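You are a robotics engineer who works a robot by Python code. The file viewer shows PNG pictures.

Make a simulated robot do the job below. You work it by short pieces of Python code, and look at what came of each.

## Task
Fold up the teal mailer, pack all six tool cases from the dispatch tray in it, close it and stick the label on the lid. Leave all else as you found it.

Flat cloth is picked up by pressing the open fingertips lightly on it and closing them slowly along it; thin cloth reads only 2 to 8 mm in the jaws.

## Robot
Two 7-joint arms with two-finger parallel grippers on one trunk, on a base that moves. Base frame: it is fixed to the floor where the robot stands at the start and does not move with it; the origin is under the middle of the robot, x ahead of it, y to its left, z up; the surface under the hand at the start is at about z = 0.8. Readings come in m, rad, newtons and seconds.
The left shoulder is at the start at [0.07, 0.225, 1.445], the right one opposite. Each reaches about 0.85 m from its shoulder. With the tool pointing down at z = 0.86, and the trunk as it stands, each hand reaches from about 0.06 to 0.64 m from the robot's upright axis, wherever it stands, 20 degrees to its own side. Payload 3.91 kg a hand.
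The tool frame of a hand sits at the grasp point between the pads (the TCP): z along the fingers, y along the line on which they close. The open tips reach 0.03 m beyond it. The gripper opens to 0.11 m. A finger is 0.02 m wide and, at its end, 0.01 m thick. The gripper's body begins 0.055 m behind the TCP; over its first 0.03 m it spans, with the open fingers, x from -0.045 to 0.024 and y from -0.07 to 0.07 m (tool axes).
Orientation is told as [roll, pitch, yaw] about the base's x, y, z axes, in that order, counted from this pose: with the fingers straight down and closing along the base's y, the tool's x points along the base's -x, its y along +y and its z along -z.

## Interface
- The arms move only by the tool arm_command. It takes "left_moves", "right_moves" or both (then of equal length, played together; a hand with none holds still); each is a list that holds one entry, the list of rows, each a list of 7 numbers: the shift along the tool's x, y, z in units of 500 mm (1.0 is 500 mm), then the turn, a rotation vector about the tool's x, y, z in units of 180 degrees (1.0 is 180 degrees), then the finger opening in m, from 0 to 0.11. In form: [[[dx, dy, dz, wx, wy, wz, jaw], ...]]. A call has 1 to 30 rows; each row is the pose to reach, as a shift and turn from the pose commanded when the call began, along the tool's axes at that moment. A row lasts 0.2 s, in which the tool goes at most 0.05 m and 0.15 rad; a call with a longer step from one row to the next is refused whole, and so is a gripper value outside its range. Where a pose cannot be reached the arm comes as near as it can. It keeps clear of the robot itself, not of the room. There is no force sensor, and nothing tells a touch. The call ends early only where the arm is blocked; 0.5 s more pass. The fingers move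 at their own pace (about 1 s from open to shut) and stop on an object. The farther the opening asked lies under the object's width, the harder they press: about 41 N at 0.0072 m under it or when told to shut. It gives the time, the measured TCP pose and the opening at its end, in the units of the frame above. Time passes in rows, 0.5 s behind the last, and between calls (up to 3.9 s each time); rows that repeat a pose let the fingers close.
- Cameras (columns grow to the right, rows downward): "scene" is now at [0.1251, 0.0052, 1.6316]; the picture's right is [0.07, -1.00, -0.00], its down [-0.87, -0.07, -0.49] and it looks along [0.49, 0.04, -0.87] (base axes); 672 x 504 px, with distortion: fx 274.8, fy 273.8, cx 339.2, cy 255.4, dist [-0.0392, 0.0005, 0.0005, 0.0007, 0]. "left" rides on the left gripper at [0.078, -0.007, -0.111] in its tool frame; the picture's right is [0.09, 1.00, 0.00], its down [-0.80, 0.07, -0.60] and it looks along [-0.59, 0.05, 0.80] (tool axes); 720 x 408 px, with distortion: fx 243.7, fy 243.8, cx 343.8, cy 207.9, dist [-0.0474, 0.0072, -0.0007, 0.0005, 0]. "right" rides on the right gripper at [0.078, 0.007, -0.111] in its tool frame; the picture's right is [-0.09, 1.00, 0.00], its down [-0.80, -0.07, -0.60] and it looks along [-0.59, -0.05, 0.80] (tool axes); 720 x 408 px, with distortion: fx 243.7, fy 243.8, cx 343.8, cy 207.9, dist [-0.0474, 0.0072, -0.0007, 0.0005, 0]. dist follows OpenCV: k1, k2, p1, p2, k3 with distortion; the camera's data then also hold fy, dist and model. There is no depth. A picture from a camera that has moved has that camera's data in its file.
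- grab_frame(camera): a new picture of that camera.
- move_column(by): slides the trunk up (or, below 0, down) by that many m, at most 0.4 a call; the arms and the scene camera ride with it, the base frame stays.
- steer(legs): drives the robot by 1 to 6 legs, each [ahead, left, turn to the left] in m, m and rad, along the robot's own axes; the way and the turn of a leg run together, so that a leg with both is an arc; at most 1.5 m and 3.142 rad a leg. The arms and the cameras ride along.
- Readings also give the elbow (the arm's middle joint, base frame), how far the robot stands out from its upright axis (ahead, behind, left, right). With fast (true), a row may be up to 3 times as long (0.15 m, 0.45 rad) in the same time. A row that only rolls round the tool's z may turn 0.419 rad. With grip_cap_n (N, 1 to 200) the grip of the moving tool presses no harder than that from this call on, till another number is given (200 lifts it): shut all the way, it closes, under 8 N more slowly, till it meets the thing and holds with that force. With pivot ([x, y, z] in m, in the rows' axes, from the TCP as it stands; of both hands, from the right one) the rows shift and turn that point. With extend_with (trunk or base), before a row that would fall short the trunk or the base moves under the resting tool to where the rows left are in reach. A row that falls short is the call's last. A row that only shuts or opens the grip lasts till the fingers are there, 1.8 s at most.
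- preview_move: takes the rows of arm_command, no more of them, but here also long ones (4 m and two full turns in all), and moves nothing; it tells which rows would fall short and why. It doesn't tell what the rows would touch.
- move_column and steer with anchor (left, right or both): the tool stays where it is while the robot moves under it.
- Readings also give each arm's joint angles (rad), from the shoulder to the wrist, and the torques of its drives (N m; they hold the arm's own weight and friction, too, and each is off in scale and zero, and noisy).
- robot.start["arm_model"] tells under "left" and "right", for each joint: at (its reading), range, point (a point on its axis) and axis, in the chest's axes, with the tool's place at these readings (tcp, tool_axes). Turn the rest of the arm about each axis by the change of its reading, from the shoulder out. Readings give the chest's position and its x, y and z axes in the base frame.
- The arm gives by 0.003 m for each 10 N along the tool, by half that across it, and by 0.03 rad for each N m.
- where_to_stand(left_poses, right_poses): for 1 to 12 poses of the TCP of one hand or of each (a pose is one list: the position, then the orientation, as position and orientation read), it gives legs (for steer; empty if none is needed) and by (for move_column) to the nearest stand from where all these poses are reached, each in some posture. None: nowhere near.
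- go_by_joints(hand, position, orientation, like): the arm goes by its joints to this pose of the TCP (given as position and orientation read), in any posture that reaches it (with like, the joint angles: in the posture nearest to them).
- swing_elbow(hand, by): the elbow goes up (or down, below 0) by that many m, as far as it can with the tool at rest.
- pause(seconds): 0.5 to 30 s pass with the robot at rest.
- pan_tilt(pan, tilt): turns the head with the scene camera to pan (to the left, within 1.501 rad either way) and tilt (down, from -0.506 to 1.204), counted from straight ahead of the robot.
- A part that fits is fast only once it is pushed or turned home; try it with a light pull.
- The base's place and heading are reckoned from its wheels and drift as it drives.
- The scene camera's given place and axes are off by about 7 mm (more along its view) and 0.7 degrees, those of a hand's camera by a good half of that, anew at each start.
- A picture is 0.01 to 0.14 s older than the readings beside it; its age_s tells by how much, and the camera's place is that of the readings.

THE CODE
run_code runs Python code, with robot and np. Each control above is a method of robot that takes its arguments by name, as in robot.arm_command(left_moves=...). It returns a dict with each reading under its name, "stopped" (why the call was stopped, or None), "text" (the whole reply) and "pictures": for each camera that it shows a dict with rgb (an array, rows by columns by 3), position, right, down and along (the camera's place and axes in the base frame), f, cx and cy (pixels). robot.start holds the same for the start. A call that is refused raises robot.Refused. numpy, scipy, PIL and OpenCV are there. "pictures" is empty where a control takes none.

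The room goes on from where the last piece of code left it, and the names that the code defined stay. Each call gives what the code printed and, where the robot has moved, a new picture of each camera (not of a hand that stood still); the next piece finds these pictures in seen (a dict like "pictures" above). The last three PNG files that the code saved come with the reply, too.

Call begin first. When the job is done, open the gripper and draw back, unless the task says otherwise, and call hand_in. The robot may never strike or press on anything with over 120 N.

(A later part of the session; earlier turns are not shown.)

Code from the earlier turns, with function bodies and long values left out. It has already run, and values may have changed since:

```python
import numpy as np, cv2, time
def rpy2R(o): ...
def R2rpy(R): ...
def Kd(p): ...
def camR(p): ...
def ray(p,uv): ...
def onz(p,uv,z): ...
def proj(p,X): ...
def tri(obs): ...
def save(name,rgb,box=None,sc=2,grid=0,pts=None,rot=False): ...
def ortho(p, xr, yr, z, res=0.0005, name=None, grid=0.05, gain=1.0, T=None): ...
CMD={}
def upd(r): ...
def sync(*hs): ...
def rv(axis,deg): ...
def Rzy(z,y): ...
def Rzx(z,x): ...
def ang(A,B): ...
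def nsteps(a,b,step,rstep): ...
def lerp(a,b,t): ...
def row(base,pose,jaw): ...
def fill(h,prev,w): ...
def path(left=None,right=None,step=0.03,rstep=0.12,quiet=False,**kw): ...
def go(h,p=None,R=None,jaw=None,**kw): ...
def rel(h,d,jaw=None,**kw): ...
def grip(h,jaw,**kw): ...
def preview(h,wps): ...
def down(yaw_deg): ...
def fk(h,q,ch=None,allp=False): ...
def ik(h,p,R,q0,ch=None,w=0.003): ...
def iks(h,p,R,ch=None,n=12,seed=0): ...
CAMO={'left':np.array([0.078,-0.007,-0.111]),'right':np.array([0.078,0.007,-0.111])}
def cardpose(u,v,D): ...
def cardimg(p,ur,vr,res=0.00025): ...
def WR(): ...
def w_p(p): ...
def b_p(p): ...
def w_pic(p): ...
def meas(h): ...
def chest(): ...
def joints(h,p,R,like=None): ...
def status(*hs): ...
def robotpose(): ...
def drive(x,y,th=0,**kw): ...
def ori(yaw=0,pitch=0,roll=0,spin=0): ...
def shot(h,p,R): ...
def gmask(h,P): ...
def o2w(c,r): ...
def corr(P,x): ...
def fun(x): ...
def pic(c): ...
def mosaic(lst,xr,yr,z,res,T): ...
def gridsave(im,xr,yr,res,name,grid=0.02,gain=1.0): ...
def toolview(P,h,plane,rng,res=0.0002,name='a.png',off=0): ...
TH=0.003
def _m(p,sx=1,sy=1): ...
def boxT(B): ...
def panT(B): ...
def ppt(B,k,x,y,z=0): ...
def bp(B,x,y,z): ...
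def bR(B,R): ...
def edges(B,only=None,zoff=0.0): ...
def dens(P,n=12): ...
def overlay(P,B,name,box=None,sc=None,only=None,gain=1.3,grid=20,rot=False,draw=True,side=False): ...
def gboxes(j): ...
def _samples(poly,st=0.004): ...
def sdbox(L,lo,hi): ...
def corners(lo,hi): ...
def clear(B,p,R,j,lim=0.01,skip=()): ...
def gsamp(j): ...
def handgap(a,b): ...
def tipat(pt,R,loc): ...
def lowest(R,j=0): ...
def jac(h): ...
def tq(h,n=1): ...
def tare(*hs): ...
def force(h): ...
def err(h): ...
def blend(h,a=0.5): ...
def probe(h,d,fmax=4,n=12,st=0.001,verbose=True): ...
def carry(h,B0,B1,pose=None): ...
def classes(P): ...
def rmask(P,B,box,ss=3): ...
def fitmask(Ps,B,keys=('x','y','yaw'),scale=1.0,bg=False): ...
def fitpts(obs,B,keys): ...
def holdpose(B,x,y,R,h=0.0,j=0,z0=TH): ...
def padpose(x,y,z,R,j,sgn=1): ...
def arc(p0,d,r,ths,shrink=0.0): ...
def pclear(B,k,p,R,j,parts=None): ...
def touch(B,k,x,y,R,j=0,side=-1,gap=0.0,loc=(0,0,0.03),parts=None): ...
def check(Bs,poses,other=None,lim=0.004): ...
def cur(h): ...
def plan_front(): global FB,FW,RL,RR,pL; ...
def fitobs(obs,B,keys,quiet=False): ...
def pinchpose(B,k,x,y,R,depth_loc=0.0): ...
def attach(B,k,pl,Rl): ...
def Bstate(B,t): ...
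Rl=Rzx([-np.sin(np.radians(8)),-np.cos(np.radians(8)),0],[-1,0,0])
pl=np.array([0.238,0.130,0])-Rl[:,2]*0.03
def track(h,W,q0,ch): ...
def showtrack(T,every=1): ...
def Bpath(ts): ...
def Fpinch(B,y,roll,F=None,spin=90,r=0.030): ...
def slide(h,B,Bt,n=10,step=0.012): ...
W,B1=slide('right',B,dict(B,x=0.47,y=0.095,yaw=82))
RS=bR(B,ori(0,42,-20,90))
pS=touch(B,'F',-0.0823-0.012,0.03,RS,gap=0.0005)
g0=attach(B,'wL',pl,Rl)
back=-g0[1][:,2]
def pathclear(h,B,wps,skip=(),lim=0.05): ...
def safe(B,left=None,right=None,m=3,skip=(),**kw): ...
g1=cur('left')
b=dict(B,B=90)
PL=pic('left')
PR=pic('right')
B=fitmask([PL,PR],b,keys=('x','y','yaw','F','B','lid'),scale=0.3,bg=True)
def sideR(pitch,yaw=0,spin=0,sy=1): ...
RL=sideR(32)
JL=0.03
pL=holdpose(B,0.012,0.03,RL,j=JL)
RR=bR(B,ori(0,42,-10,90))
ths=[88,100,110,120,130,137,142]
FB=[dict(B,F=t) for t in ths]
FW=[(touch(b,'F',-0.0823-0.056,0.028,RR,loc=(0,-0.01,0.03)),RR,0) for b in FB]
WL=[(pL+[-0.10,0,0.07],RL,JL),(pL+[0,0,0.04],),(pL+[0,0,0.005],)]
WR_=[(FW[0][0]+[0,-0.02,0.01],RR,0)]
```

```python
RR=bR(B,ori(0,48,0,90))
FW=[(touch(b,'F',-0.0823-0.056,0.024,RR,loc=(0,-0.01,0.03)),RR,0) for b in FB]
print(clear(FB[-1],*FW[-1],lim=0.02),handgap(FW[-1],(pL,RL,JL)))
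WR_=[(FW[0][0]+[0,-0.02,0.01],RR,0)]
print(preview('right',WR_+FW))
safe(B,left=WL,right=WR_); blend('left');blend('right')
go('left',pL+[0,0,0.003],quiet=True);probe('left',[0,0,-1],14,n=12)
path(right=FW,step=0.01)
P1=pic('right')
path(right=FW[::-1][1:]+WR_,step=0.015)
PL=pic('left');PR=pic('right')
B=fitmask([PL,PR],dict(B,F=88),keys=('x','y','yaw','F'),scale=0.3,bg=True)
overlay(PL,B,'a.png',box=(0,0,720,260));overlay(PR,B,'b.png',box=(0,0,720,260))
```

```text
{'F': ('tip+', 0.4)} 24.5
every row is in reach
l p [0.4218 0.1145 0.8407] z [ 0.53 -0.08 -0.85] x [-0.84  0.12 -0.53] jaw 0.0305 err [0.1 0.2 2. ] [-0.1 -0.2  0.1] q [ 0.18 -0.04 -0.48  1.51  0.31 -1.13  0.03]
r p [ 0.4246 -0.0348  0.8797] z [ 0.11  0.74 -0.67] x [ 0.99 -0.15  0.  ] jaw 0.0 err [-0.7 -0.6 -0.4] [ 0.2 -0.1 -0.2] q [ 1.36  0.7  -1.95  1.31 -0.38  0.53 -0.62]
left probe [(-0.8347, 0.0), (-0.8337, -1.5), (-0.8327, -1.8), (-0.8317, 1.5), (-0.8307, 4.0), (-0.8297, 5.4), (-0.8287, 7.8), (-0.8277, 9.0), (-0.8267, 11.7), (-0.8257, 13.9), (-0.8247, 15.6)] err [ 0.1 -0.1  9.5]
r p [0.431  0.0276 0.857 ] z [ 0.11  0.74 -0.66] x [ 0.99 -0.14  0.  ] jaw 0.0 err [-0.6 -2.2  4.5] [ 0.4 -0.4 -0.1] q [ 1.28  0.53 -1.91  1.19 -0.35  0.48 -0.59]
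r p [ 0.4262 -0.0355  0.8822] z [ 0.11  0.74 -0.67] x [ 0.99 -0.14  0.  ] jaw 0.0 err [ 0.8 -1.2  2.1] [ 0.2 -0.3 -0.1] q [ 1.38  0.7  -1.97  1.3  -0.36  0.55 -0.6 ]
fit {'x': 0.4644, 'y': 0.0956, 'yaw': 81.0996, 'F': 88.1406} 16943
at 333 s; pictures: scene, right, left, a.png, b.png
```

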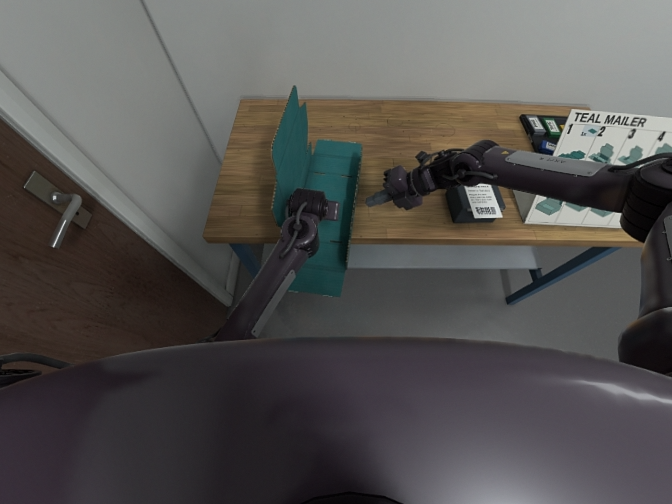

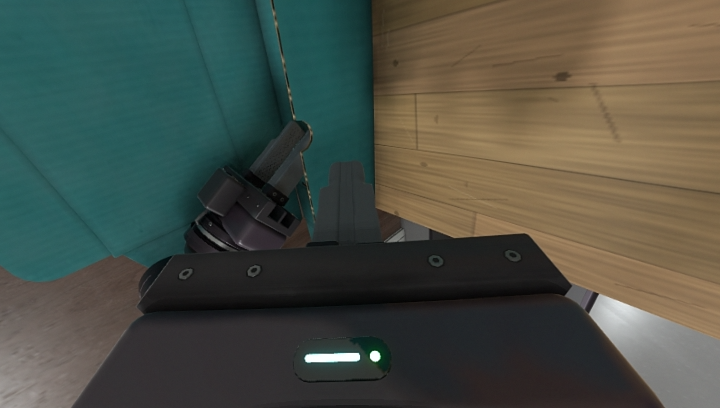

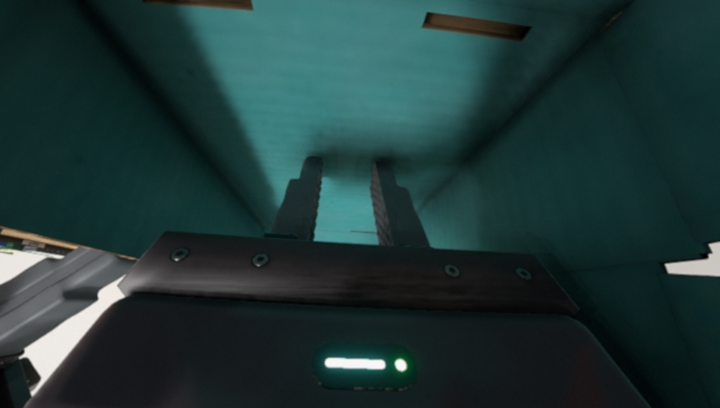

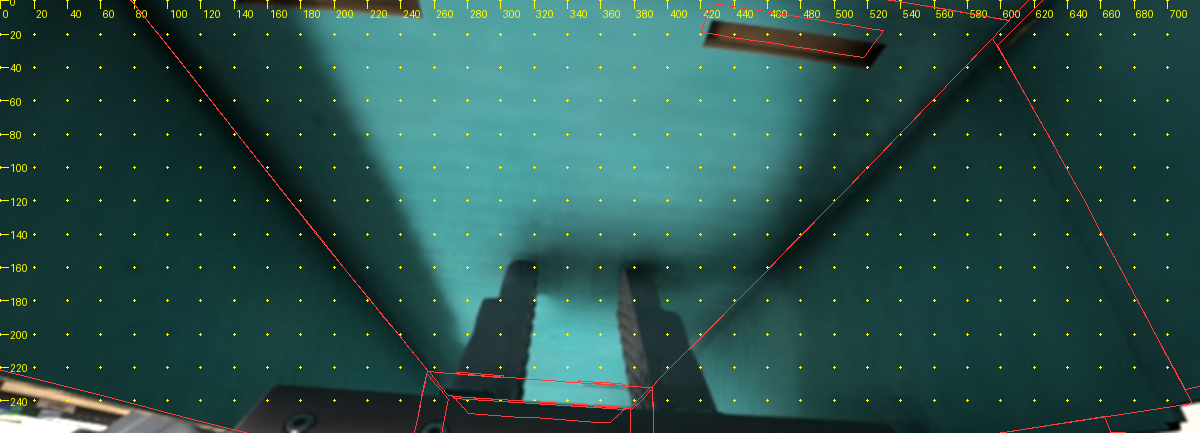

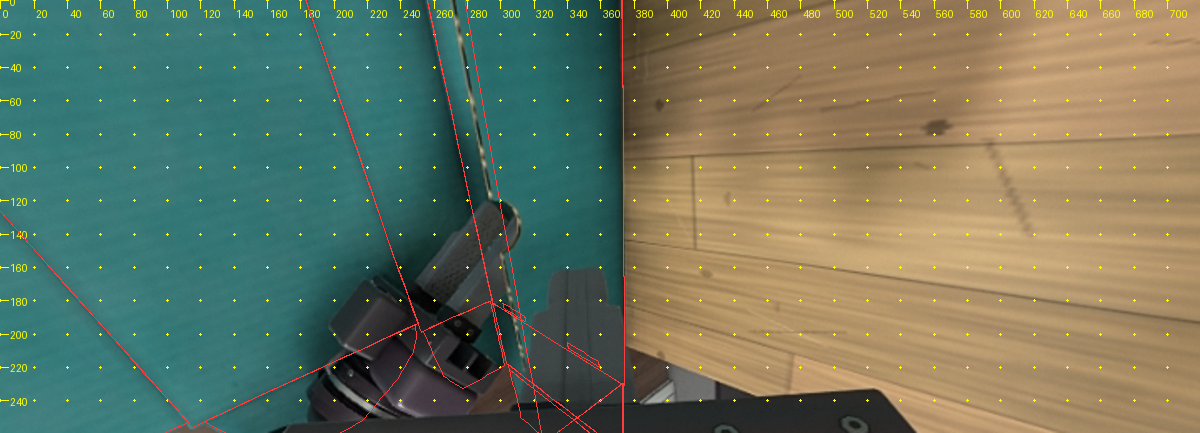

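```python
B['F']=91
pF,RF=Fpinch(B,-0.04,-14,F=88)
safe(B,left=[(pL+[0,0,0.04],),(pL+[-0.10,0,0.08],),([0.24,0.14,0.94],ori(-10,55),0.06)],right=[(CMD['right'][0]+[0,0,0.05],),(pF-RF[:,2]*0.07,RF,0.04)],m=-10)
blend('left');blend('right')
PL=pic('left');PR=pic('right')
B=fitmask([PL,PR],B,keys=('x','y','yaw','F','B','lid'),scale=0.3,bg=True)
overlay(PL,B,'a.png',box=(100,0,620,260));overlay(PR,B,'b.png',box=(0,0,720,260))
```

```text
l p [0.2397 0.1409 0.9425] z [ 0.81 -0.14 -0.58] x [-0.57  0.1  -0.82] jaw 0.0606 err [-0.3  0.9  2.5] [0.  0.2 0. ] q [ 0.2   0.67 -1.4   2.28  1.24 -0.92  0.04]
r p [0.4675 0.0084 0.928 ] z [ 0.24 -0.01 -0.97] x [ 0.96 -0.16  0.24] jaw 0.0398 err [ 0.9  1.  -0.5] [-0.2  0.1 -0.1] q [ 1.7   0.16 -2.12  1.19 -1.    0.09 -0.31]
fit {'x': 0.4665, 'y': 0.0965, 'yaw': 81.62, 'F': 90.333, 'B': 90.5024, 'lid': -0.1454} 5316
at 337 s; pictures: scene, right, left, a.png, b.png
```

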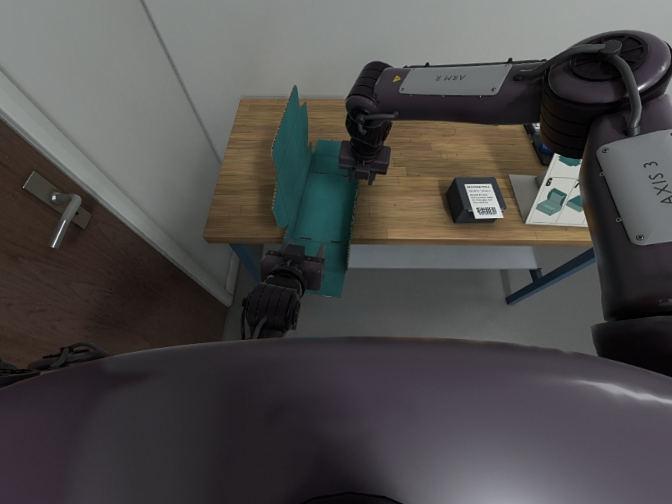

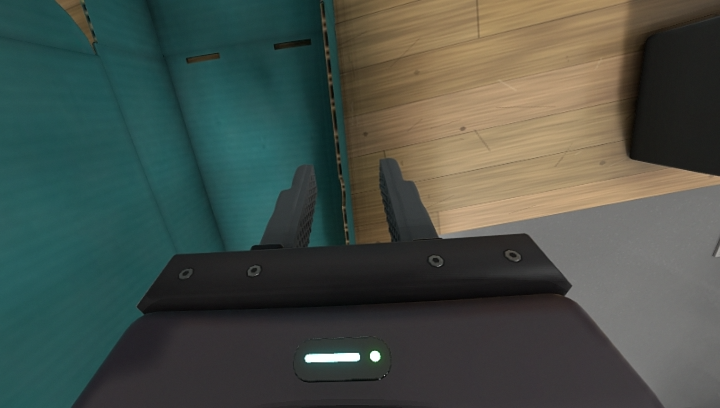

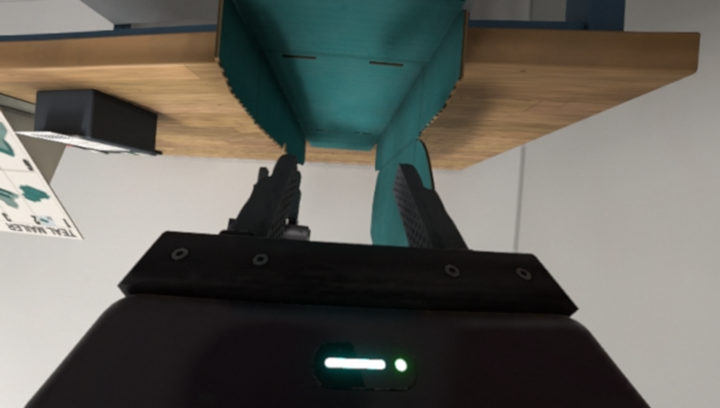

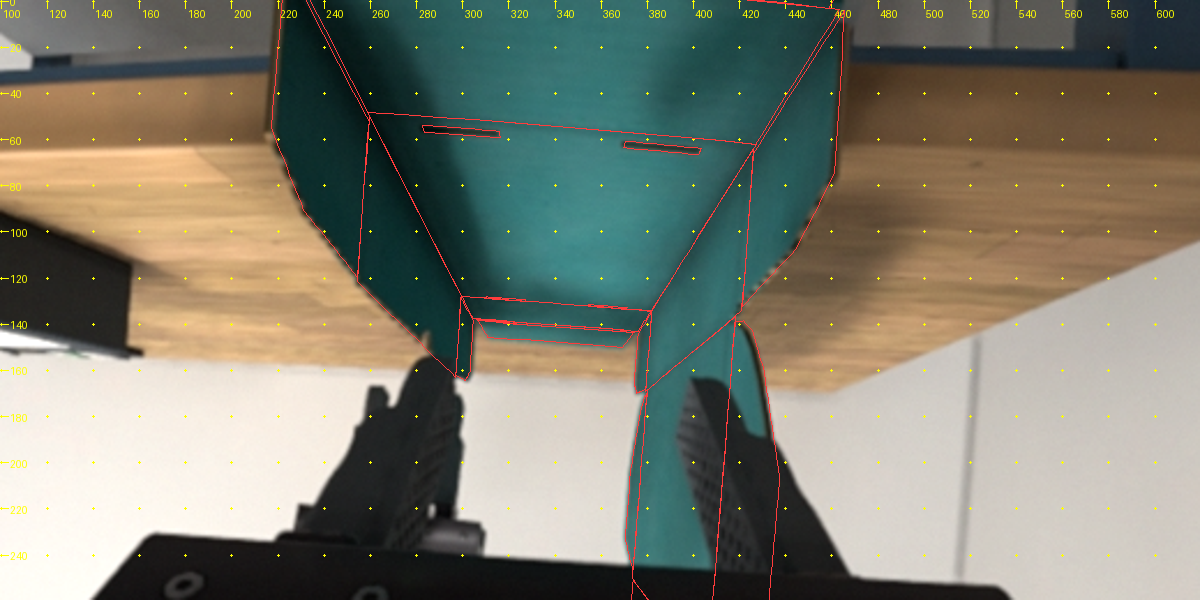

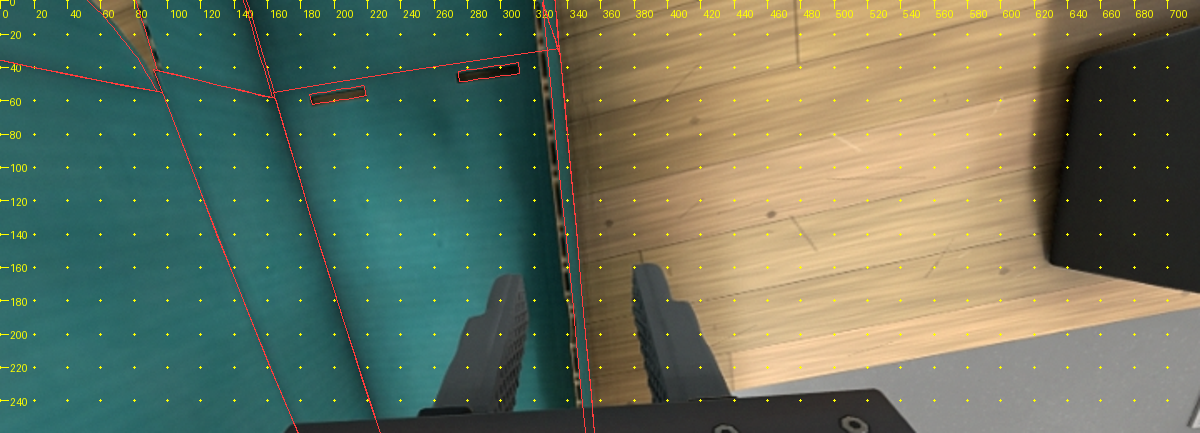

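```python
pF,RF=Fpinch(B,-0.04,-14,F=88.5)
path(right=[(pF-RF[:,2]*0.05,RF,0.04),(pF,)],step=0.02); grip('right',0); B['F']=88.5
def earplan(B,W_,sy,end=142,pitch=45,y0=25,y1=-22,r=0.057,h=0.040):
    sx=1 if W_=='B' else -1; k='e'+W_+('L' if sy>0 else 'R')
    angs=[0,15,30,45,60,75,90,105,120,132,end]; Bs=[dict(B,**{k:a}) for a in angs]; W=[]
    for a,b in zip(angs,Bs):
        R=sideR(pitch,-sx*sy*(y0+(y1-y0)*a/end),0,sy)
        W.append((touch(b,k,sx*(0.0823+h),sy*(0.123+r),R,parts=('tip+','tip-','fin+','fin-')),R,0))
    n=panT(Bs[0])[k][0][:,2]
    pre=(W[0][0]-n*0.015,W[0][1],0)
    return Bs,W,pre
Bs,W,pre=earplan(B,'B',1); check(Bs,W,cur('right'),lim=0.008)
appr=[(pre[0]+[-0.06,0.0,0.07],pre[1],0),(pre[0]+[-0.04,0.0,0.01],),pre]
print(pathclear('left',B,appr)); print(preview('left',appr+W))
Bs2,W2,pre2=earplan(dict(B,eBL=95),'F',1); check(Bs2,W2,cur('right'),lim=0.008)
print(preview('left',[(pre2[0]+[-0.04,0,0.07],pre2[1],0),pre2]+W2))
```

```text
r p [0.4863 0.0086 0.8606] z [ 0.25 -0.01 -0.97] x [ 0.96 -0.15  0.25] jaw 0.0398 err [-0.4 -0.2  0. ] [-0.1 -0.2  0. ] q [ 1.54  0.05 -2.19  0.94 -0.91  0.1  -0.4 ]
r p [0.4865 0.0082 0.8609] z [ 0.25 -0.01 -0.97] x [ 0.96 -0.15  0.24] jaw 0.0025 err [-0.2 -0.6  0.3] [ 0.3 -0.2 -0.1] q [ 1.54  0.06 -2.18  0.95 -0.9   0.1  -0.4 ]
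[0.285 0.229 0.863] {'eBL': ('tip-', 0.4)} 210.5
[0.28  0.213 0.863] {'eBL': ('tip-', 0.5)} 202.0
[0.279 0.196 0.863] {'eBL': ('tip-', 0.5)} 190.9
[0.283 0.179 0.862] {'eBL': ('tip-', 0.6)} 177.6
[0.291 0.163 0.862] {'eBL': ('tip-', 0.5)} 162.8
[0.303 0.151 0.862] {'eBL': ('tip-', 0.4)} 147.3
[0.318 0.142 0.862] {'eBL': ('tip-', 0.4)} 127.7
[0.333 0.137 0.862] {'eBL': ('tip+', 0.2), 'wL': ('body', 4.3)} 110.1
[0.346 0.136 0.862] {'eBL': ('tip+', 0.5), 'wL': ('body', 3.9)} 95.0
[0.357 0.138 0.862] {'eBL': ('tip+', 0.6), 'wL': ('body', 3.3)} 82.4
[0.366 0.141 0.862] {'eBL': ('tip+', 0.2), 'wL': ('body', 1.8)} 71.5
[(29.8, 'wL', 'tip+'), (19.7, 'eBL', 'tip-'), (11.7, 'eBL', 'tip-')]
every row is in reach
[0.254 0.021 0.862] {'eFL': ('tip+', 0.6)} 154.6
[0.254 0.038 0.863] {'eFL': ('tip+', 1.1)} 156.7
[0.258 0.054 0.863] {'eFL': ('tip+', 0.9)} 155.0
[0.267 0.069 0.864] {'eFL': ('tip+', 1.2)} 149.6
[0.279 0.082 0.864] {'eFL': ('tip+', 1.0)} 140.6
[0.294 0.09  0.864] {'eFL': ('tip+', 1.0)} 129.2
[0.311 0.095 0.864] {'eFL': ('tip+', 1.0)} 116.4
[0.326 0.095 0.864] {'eFL': ('tip-', 0.5)} 104.6
[0.34  0.092 0.864] {'eFL': ('tip-', 0.9)} 93.9
[0.35  0.087 0.864] {'eFL': ('tip-', 0.8)} 85.6
[0.358 0.082 0.864] {'eFL': ('tip-', 0.5)} 78.8
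left hand would fall short: row 1, 2, 3, 4 (row 1: the arm would meet the robot's body; short by 0.112 m and 0.401 rad; another posture of the arm reaches the last pose; with extend_with the robot looks for a place from which the rows are in reach)
at 339 s; pictures: scene, right
```

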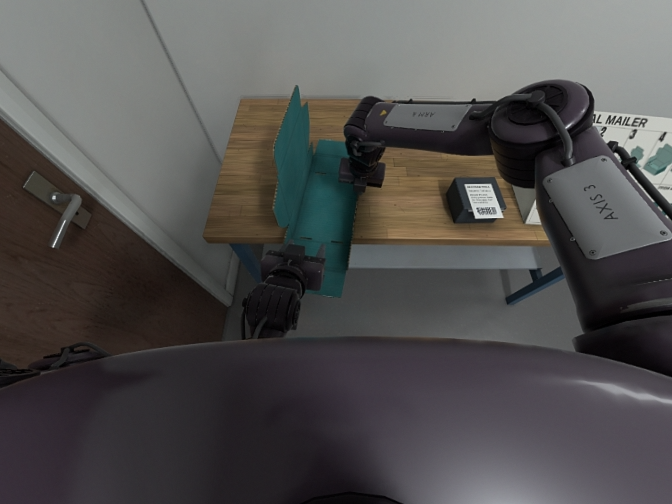

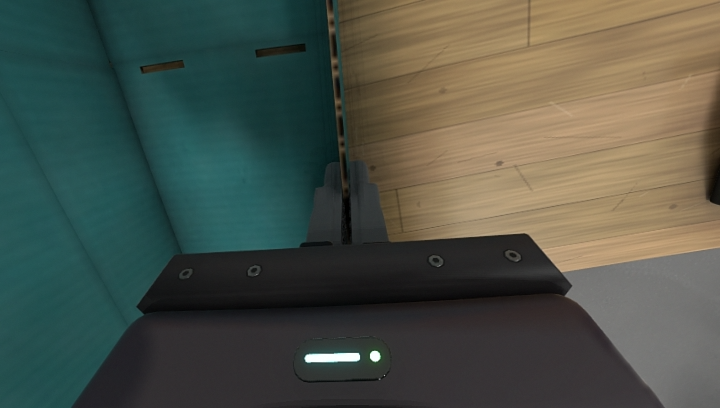

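```python
Bs,W,pre=earplan(B,'B',1,y0=22,y1=-38,r=0.060); check(Bs[5:],W[5:],cur('right'),lim=0.012)
appr=[(pre[0]+[-0.06,0.0,0.07],pre[1],0),(pre[0]+[-0.04,0.0,0.01],),pre]
t=preview('left',appr+W); print(t)
if 'every' in t:
    safe(B,left=appr); blend('left')
    path(left=W,step=0.01,rstep=0.08)
    P1=pic('left')
    path(left=W[6:-1][::-1]+[(W[6][0]+[-0.04,0,0.03],)],step=0.015)
    go('left',[0.27,0.12,0.93],ori(-8,38))
    PL=pic('left');PS=pic('scene')
    overlay(P1,Bs[-1],'a.png',box=(100,0,620,260));overlay(PL,dict(B,eBL=90),'b.png',box=(100,0,620,260))
```

```text
[0.301 0.145 0.862] {'eBL': ('tip-', 0.9)} 141.3
[0.316 0.135 0.862] {'eBL': ('tip-', 0.3)} 120.4
[0.333 0.13  0.862] {'eBL': ('tip-', 0.4)} 99.6
[0.351 0.129 0.862] {'eBL': ('tip+', 0.2)} 76.0
[0.363 0.131 0.862] {'eFL': ('cam', 8.4), 'eBL': ('tip+', 0.3)} 59.9
[0.372 0.134 0.862] {'eFL': ('cam', 1.4), 'eBL': ('tip+', 0.2)} 48.2
every row is in reach
l p [0.2827 0.2434 0.8627] z [ 0.61 -0.36 -0.71] x [-0.61  0.35 -0.71] jaw 0.0 err [-0.5  0.4 -0.3] [-0.4  0.  -0.1] q [ 0.31  1.21 -1.09  2.1  -0.11 -0.49  1.09]
l p [0.3718 0.132  0.8621] z [ 0.62  0.35 -0.71] x [-0.61 -0.35 -0.71] jaw 0.0 err [-0.  -2.1 -0.2] [ 0.1 -0.  -0. ] q [ 0.74  0.3  -1.57  1.52  1.   -1.58  0.95]
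l p [0.276  0.1332 0.8921] z [ 0.7   0.1  -0.71] x [-0.7  -0.09 -0.71] jaw 0.0 err [-0.  -1.7 -0.1] [ 0.1 -0.1  0.2] q [ 0.92  0.53 -1.97  2.01  1.13 -1.53  0.88]
l p [0.269  0.1177 0.9295] z [ 0.61 -0.08 -0.79] x [-0.78  0.11 -0.61] jaw 0.0 err [-1.  -2.3 -0.5] [ 0.1  0.1 -0. ] q [ 0.3   0.56 -1.19  2.18  0.78 -1.4   0.35]
at 351 s; pictures: scene, left, a.png, b.png
```

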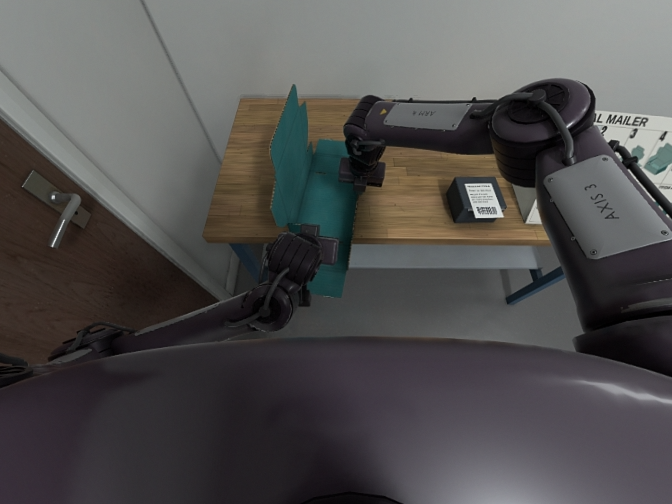

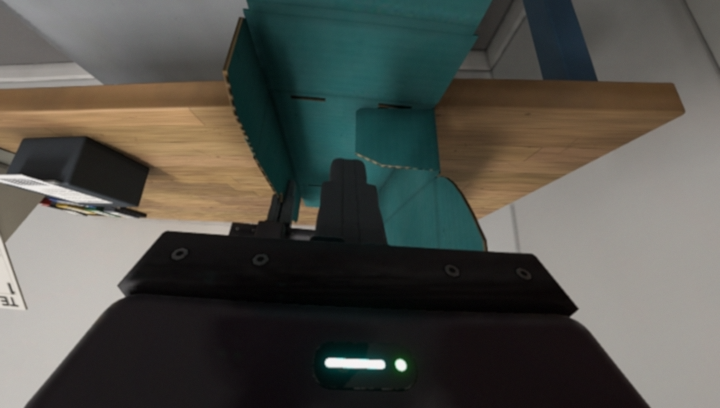

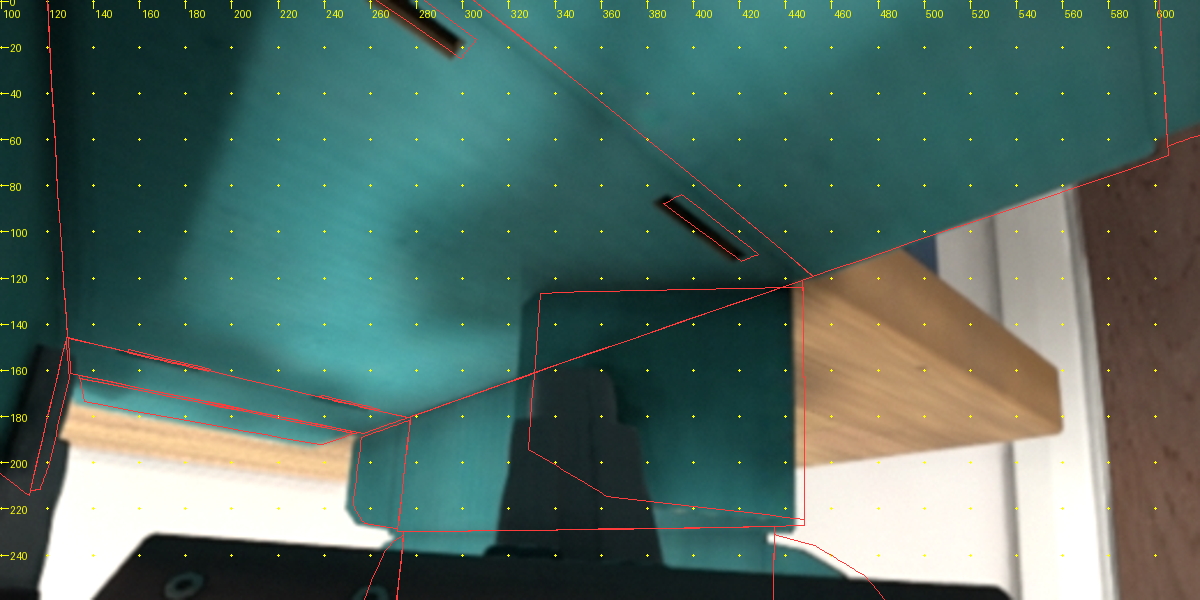

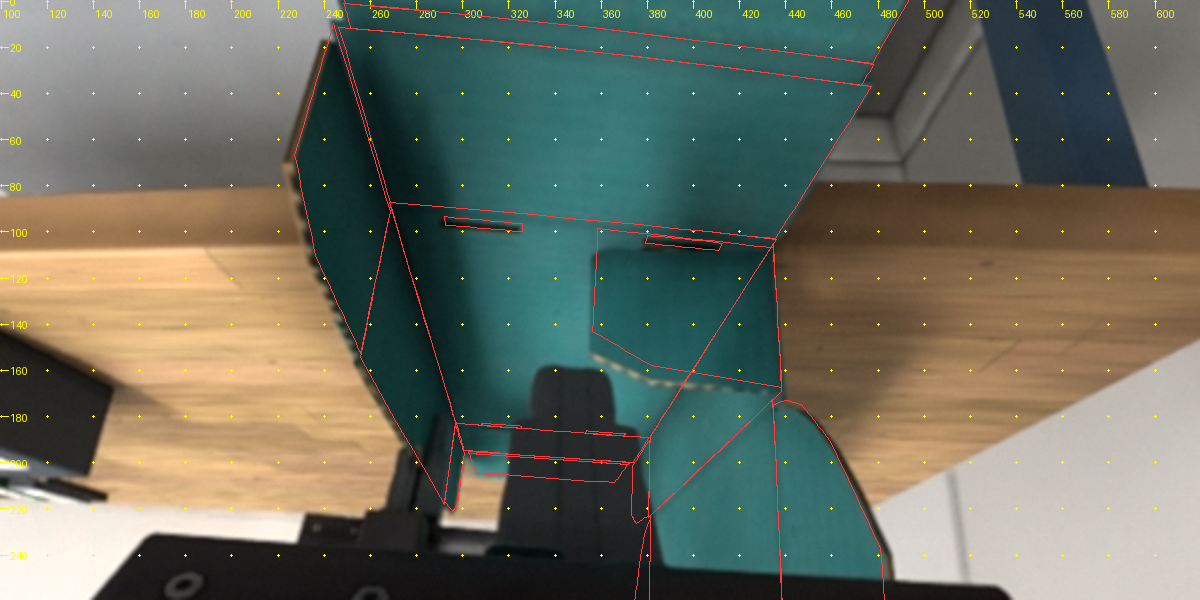

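```python
B=fitobs([(PL,'eBL',(84.5,200),(356,108)),(PL,'eBL',(134,200),(356,153)),(PL,'eBL',(147,176),(381,165))],dict(B,eBL=100),['eBL','B'])
Bs,W,pre=earplan(B,'F',1,end=137,pitch=28,y0=8,y1=-5,r=0.058,h=0.040); check(Bs,W,cur('right'),lim=0.012)
appr=[(pre[0]+[0,0.0,0.075],pre[1],0),pre]
t=preview('left',appr+W); print(t); print(pathclear('left',B,appr))
```

```text
fit {'eBL': 100.757, 'B': 89.6373} [ 2.1  1.2  0.7 -1.1  0.5 -1.2]
[0.259 0.028 0.868] {'eFL': ('tip+', 0.2)} 138.7
[0.26  0.042 0.868] {'eFL': ('tip+', 0.6)} 140.9
[0.264 0.057 0.868] {'eFL': ('tip+', 0.1)} 139.7
[0.272 0.071 0.869] {'eFL': ('tip+', 0.0)} 134.5
[0.284 0.082 0.869] {'eFL': ('tip+', 0.4)} 125.3
[0.3   0.09  0.869] {'eFL': ('tip+', 0.4)} 112.5
[0.317 0.093 0.869] {'eFL': ('tip+', 0.0)} 97.1
[0.331 0.093 0.87 ] {'eFL': ('tip-', 0.3)} 84.8
[0.344 0.089 0.869] {'eFL': ('tip-', 0.4)} 71.6
[0.354 0.083 0.869] {'eFL': ('tip-', 0.1)} 61.0
[0.358 0.08  0.869] {'eFL': ('tip-', 0.1)} 56.8
every row is in reach
[(41.1, 'eFL', 'tip-'), (14.6, 'eFL', 'tip+')]
at 351 s; pictures: scene
```

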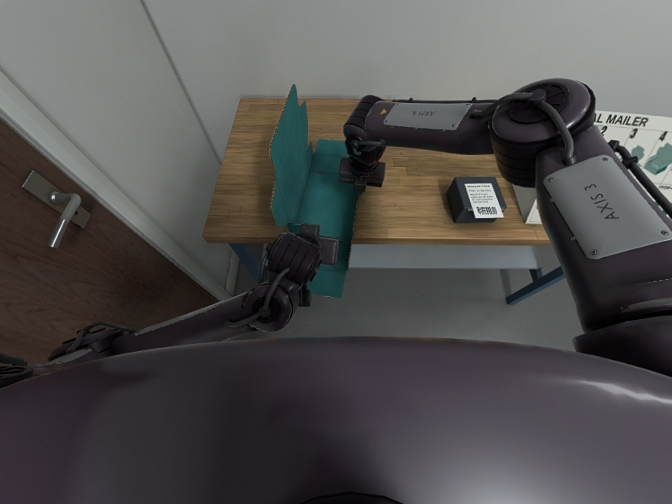

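```python
safe(B,left=appr); blend('left')
path(left=W,step=0.01,rstep=0.08)
path(left=W[6:-1][::-1]+[(W[6][0]+[-0.04,0,0.03],)],step=0.015)
go('left',[0.27,0.12,0.94],ori(-8,34))
PL=pic('left');PS=pic('scene')
overlay(PL,dict(B,eFL=95),'b.png',box=(160,0,560,240))
```

```text
l p [0.258  0.0121 0.8661] z [ 0.47 -0.   -0.88] x [-0.88  0.01 -0.47] jaw 0.0 err [ 0.8 -1.  -1.1] [ 0.  -0.2  0.1] q [ 0.45  0.2  -1.38  1.77  0.78 -1.56  0.61]
l p [0.3576 0.0795 0.868 ] z [ 0.46 -0.1  -0.88] x [-0.86  0.2  -0.47] jaw 0.0 err [-0.8 -0.7 -1.3] [0.1 0.1 0.2] q [ 0.14  0.06 -0.66  1.73  0.35 -1.35  0.09]
l p [0.2766 0.0907 0.9021] z [ 0.46 -0.07 -0.89] x [-0.87  0.14 -0.47] jaw 0.0 err [-0.3 -2.3  2.6] [0.  0.3 0. ] q [ 0.17  0.34 -0.97  2.03  0.57 -1.5   0.29]
l p [0.2707 0.1199 0.9412] z [ 0.55 -0.08 -0.83] x [-0.82  0.11 -0.56] jaw 0.0 err [ 0.7 -0.1  1.2] [-0.2  0.   0.2] q [ 0.22  0.51 -1.03  2.2   0.61 -1.5   0.38]
at 361 s; pictures: scene, left, b.png
```

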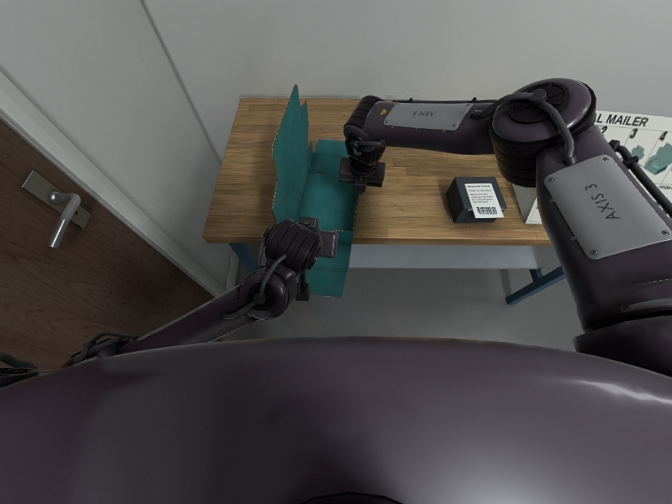

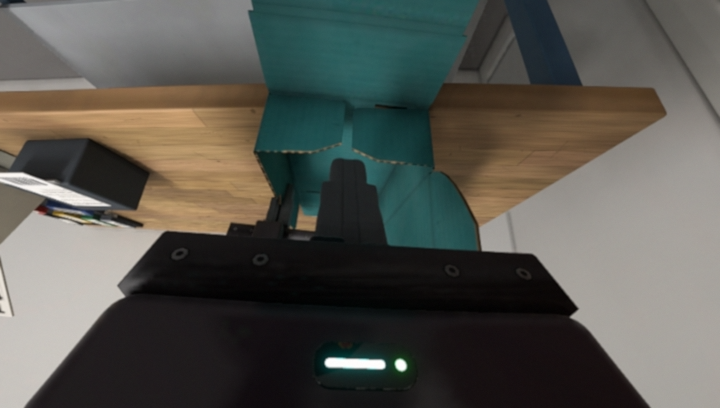

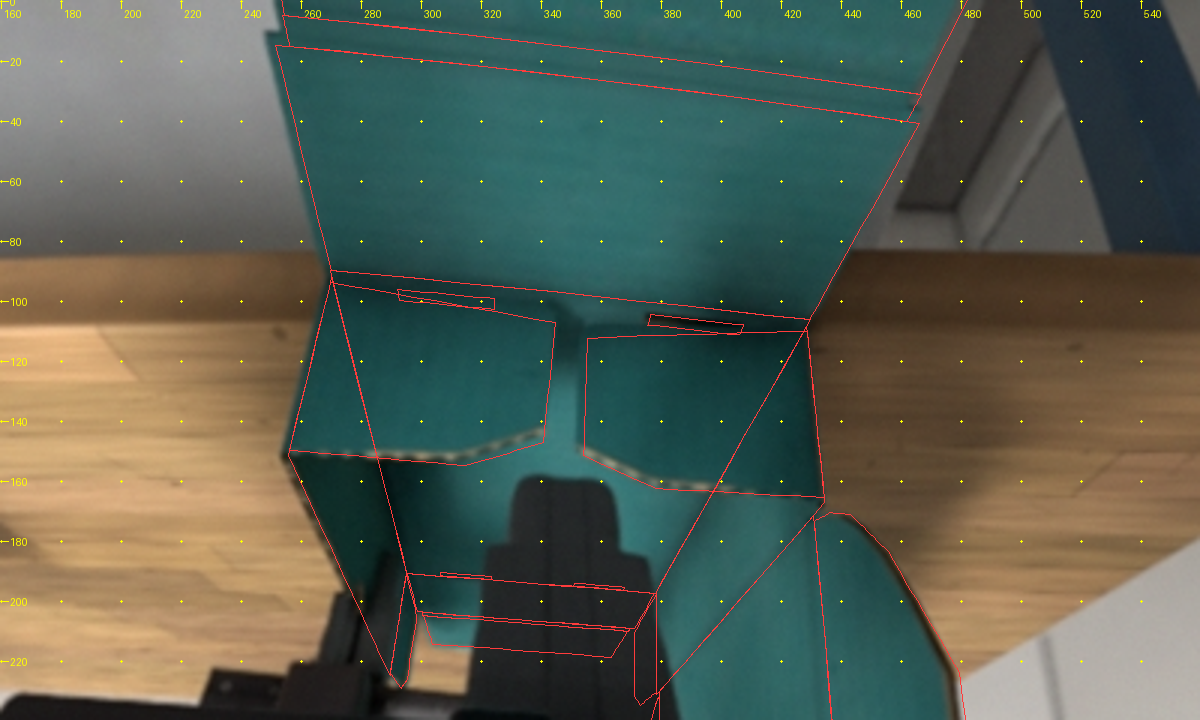

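```python
B=dict(B,eFL=91,eBL=100)
def rollplan(B,sy,spin,x0=-0.005,yaw0=0,p0=36):
    S_='L' if sy>0 else 'R'; out=[]
    inner='-' if spin>0 else '+'; sg=-1 if spin>0 else 1   # sign of inner finger on tool y
    def st(a,phi): return dict(B,**{'S'+S_:a,'sp'+S_:phi/2,'I'+S_:phi/2})
    for a,phi,pit,J in [(0,0,p0,0),(8,8,p0,0),(16,16,p0,0),(25,24,p0,0),(35,28,p0,0),(45,30,38,0),(55,30,38,0),(65,30,38,0.03),(75,30,38,0.062),(85,30,36,0.062),(90,36,34,0.062),(90,50,32,0.062),(90,65,30,0.062),(90,78,28,0.062)]:
        b=st(a,phi); R=sideR(pit,yaw0*max(0,1-a/65),spin,sy)
        ry=0.259 if a<30 else (0.254 if phi<45 else 0.2515)
        p=touch(b,'I'+S_,x0,sy*ry,R,J,loc=(0,sg*(J/2+(0.01 if phi<70 else 0.005)),0.03),parts=('tip'+inner,'fin'+inner))
        out.append((b,(p,R,J)))
    for phi,pit in [(90,25),(102,20),(114,15),(126,10),(138,5),(150,0),(160,0),(170,0),(180,0)]:
        b=st(90,phi); R=sideR(pit,0,spin,sy); r=0.047 if phi<165 else 0.046
        c=ppt(b,'I'+S_,x0,sy*(0.2045+r),-TH/2)
        yl=(c-bp(B,0,0,0))@bR(B,np.eye(3))[:,1]*sy
        J=(0.1285-yl)/np.cos(np.radians(pit))
        out.append((b,(tipat(c,R,(0,sg*J/2,0.03)),R,round(J,4))))
    return out
RP=rollplan(B,1,90,yaw0=-15)
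for b,w in RP: print(b['SL'],b['spL']*2,w[0].round(3),w[2],clear(b,*w,lim=0.005),handgap(w,cur('right')))
w0=RP[0][1]; eyB=bR(B,np.eye(3))[:,1]
appr=[(w0[0]+eyB*0.03+[0,0,0.09],w0[1],0),(w0[0]+eyB*0.03+[0,0,-0.004],),(w0[0]+[0,0,-0.004],)]
print(pathclear('left',B,appr)); print(preview('left',appr+[w for b,w in RP]))
```

```text
0 0.0 [0.186 0.14  0.787] 0 {'IL': ('fin-', 0.1), 'table': ('tip+', -43.4)} 247.2
8 8.0 [0.184 0.139 0.831] 0 {'IL': ('tip-', 0.1), 'table': ('tip+', 1.3)} 237.4
16 16.0 [0.192 0.137 0.864] 0 {'IL': ('tip-', 0.0)} 222.4
25 24.0 [0.209 0.134 0.893] 0 {'IL': ('tip-', 0.0)} 199.2
35 28.0 [0.229 0.13  0.909] 0 {'IL': ('tip-', 0.6)} 174.5
45 30.0 [0.247 0.126 0.923] 0 {'IL': ('tip-', 0.7)} 155.1
55 30.0 [0.266 0.122 0.933] 0 {'IL': ('tip-', 0.7)} 132.8
65 30.0 [0.275 0.12  0.931] 0.03 {'IL': ('tip-', 0.6)} 123.5
75 30.0 [0.284 0.118 0.924] 0.062 {'IL': ('tip-', 0.6)} 105.8
85 30.0 [0.305 0.115 0.925] 0.062 {'IL': ('tip-', 0.5)} 86.4
90 36.0 [0.321 0.113 0.923] 0.062 {'IL': ('tip-', 0.4)} 73.8
90 50.0 [0.329 0.112 0.914] 0.062 {'IL': ('tip-', 0.3)} 67.6
90 65.0 [0.336 0.111 0.906] 0.062 {'IL': ('tip-', 0.3)} 59.9
90 78.0 [0.345 0.109 0.901] 0.062 {'IL': ('tip-', 0.4)} 50.2
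90 90.0 [0.353 0.108 0.894] 0.0601 {'SL': ('tip+', 1.1), 'IL': ('tip-', 0.3)} 40.7
90 102.0 [0.355 0.108 0.887] 0.0577 {'SL': ('tip+', 1.0), 'IL': ('tip-', 0.3)} 34.9
90 114.0 [0.357 0.108 0.881] 0.0537 {'SL': ('tip+', 1.0), 'IL': ('tip-', 0.3)} 30.4
90 126.0 [0.357 0.108 0.875] 0.0484 {'SL': ('tip+', 1.0), 'IL': ('tip-', 0.3)} 22.9
90 138.0 [0.357 0.108 0.87 ] 0.0418 {'SL': ('tip+', 1.1), 'spL': ('fin+', 4.1), 'IL': ('tip-', 0.3)} 15.9
90 150.0 [0.355 0.108 0.865] 0.0341 {'SL': ('fin+', 1.0), 'spL': ('fin+', 1.0), 'IL': ('tip-', 0.3)} 0.3
90 160.0 [0.352 0.108 0.861] 0.0269 {'SL': ('fin+', 1.0), 'spL': ('fin+', 1.0), 'IL': ('tip-', 0.3)} 3.9
90 170.0 [0.348 0.109 0.859] 0.0189 {'eBL': ('tip-', 0.1), 'SL': ('fin+', 1.0), 'spL': ('fin+', 1.0), 'IL': ('tip-', 0.3)} 6.4
90 180.0 [0.344 0.109 0.857] 0.011 {'eFL': ('tip-', 2.7), 'eBL': ('tip-', 0.1), 'SL': ('fin+', 1.0), 'spL': ('fin-', -0.0), 'IL': ('fin-', -0.0)} 10.2
[(46.6, 'wL', 'body'), (11.9, 'IL', 'tip-'), (2.4, 'IL', 'fin-')]
every row is in reach
at 361 s; pictures: scene
```

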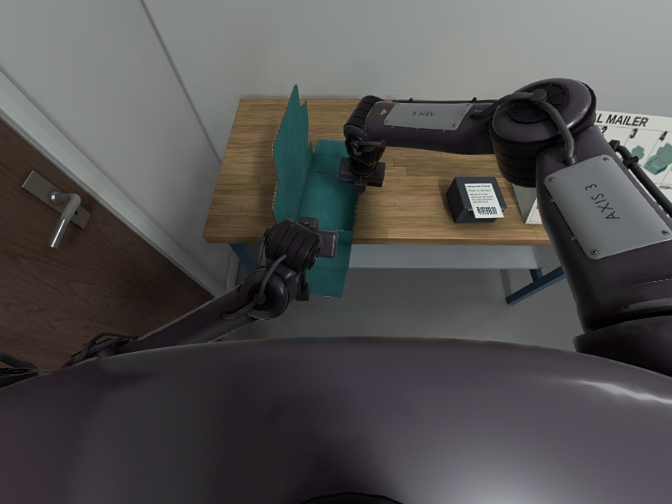

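```python
W,B1=slide('right',B,dict(B,x=0.458,y=0.11,yaw=62))
print([min([v[1] for k,v in clear(dict(B,**{k:B[k]+(B1[k]-B[k])*t for k in('x','y','yaw')}),*cur('left'),lim=0.2).items() if k!='table']) for t in (0,.5,1)])
path(right=W,step=0.01,rstep=0.05); B=B1
grip('right',0.025)
pF,RF=Fpinch(B,-0.085,-9,F=89)
print(preview('right',[(pF,RF)]))
go('right',pF,RF,step=0.012); grip('right',0); B['F']=89
go('left',[0.28,0.21,0.94],sideR(36),quiet=True)
PL=pic('left');PR=pic('right')
B=fitmask([PL,PR],B,keys=('x','y','yaw','B','lid'),scale=0.3,bg=True)
overlay(PL,B,'a.png',box=(160,0,560,260));overlay(PR,B,'b.png',box=(0,0,720,260))
```

```text
[39.8, 63.6, 50.2]
r p [0.4457 0.0185 0.8624] z [ 0.23 -0.09 -0.97] x [ 0.85 -0.46  0.24] jaw 0.0026 err [-1.8 -2.   1.8] [ 0.2 -0.3  0.2] q [ 1.53  0.08 -2.08  1.08 -1.06 -0.06 -0.02]
r p [0.4464 0.0186 0.8624] z [ 0.23 -0.09 -0.97] x [ 0.85 -0.46  0.24] jaw 0.0253 err [-1.2 -2.   1.8] [ 0.1 -0.2  0.1] q [ 1.53  0.08 -2.08  1.08 -1.06 -0.05 -0.02]
every row is in reach
r p [ 0.4898 -0.0022  0.8609] z [ 0.15 -0.06 -0.99] x [ 0.87 -0.47  0.16] jaw 0.0253 err [ 0.  -0.9 -0.2] [-0.1 -0.  -0.1] q [ 1.48 -0.03 -2.12  0.7  -1.07  0.19 -0.23]
r p [ 0.4896 -0.0023  0.8609] z [ 0.14 -0.06 -0.99] x [ 0.87 -0.46  0.16] jaw 0.0025 err [-0.2 -1.1 -0.2] [-0.1  0.1  0.1] q [ 1.48 -0.03 -2.12  0.7  -1.07  0.19 -0.23]
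fit {'x': 0.4568, 'y': 0.1079, 'yaw': 61.7535, 'B': 89.3927, 'lid': 3.6787} 6010
at 370 s; pictures: scene, right, left, a.png, b.png
```

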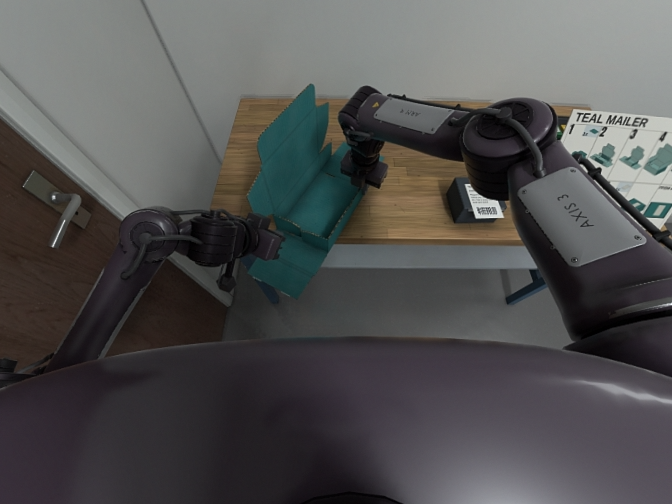

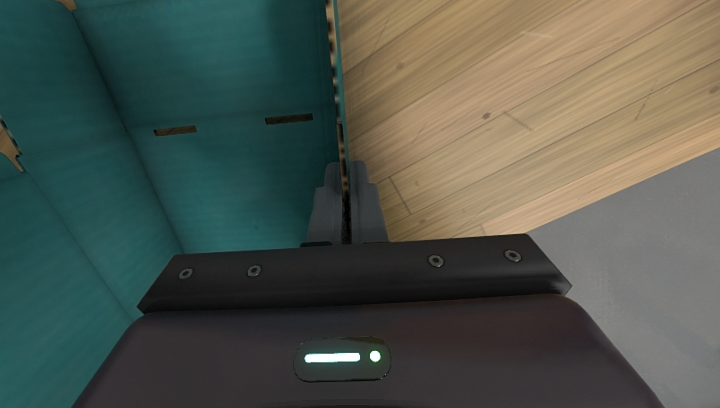

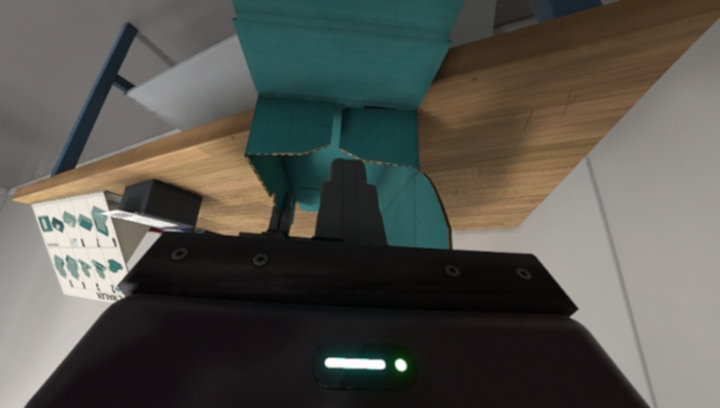

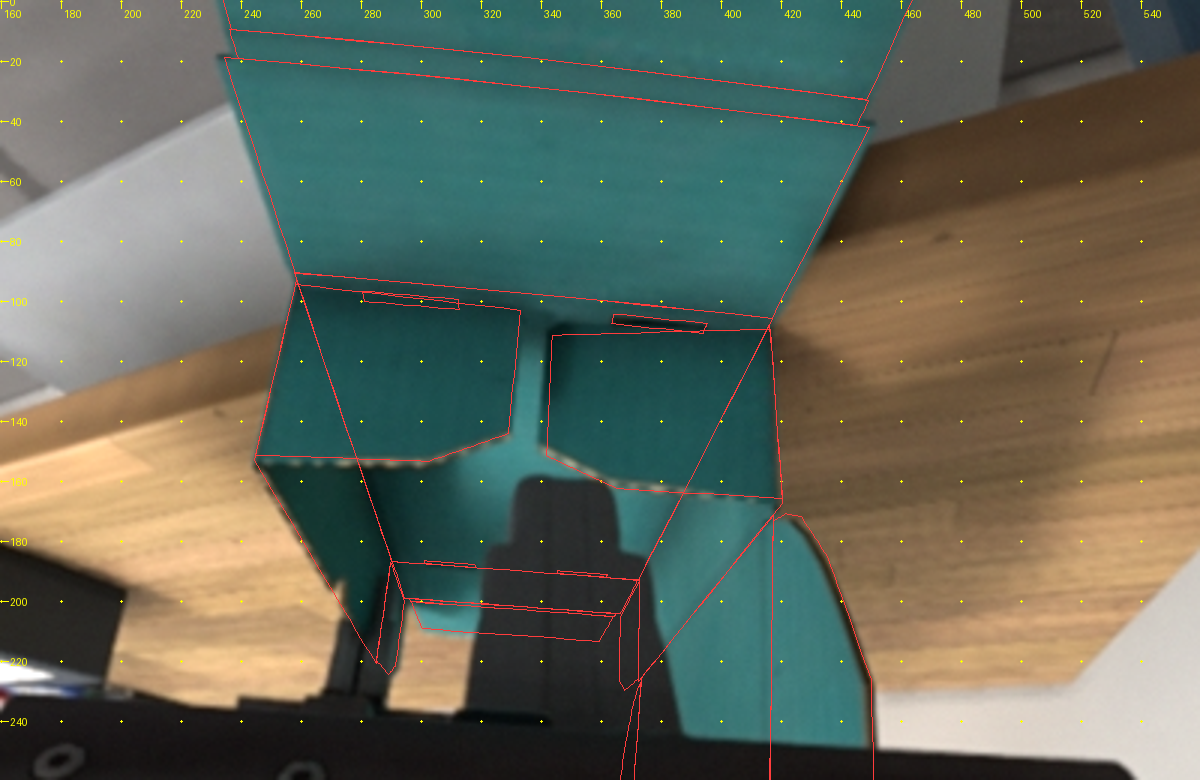

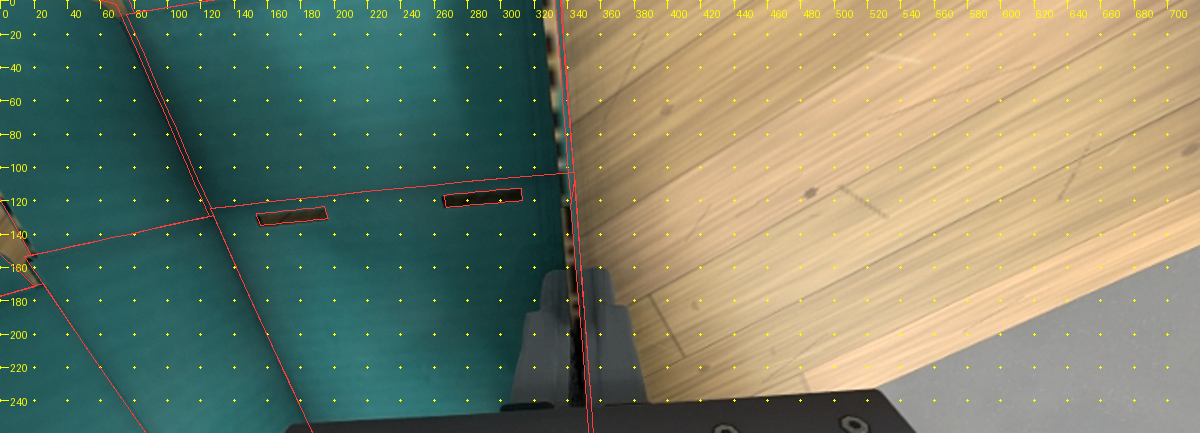

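```python
R=sideR(65); cam=bp(B,0.080,0.38,0.13); p=cam-R@CAMO['left']
print(p,preview('left',[(p,R)]))
safe(B,left=[(CMD['left'][0]+eyB*0.0+[-0.03,0.02,0.02],),(p,R,0.08)])
PL=pic('left'); overlay(PL,dict(B,lid=0),'a.png',box=(220,0,480,260));save('b.png',PL,(220,0,480,260),3.46,grid=20)
```

```text
[0.2809 0.3012 0.9538] every row is in reach
l p [0.2809 0.3016 0.9538] z [ 0.8  -0.43 -0.43] x [-0.37  0.2  -0.9 ] jaw 0.0794 err [0.  0.5 0. ] [0.2 0.1 0. ] q [-0.69  0.69  0.21  2.25 -0.42 -0.2   0.65]
at 372 s; pictures: scene, left, a.png, b.png
```

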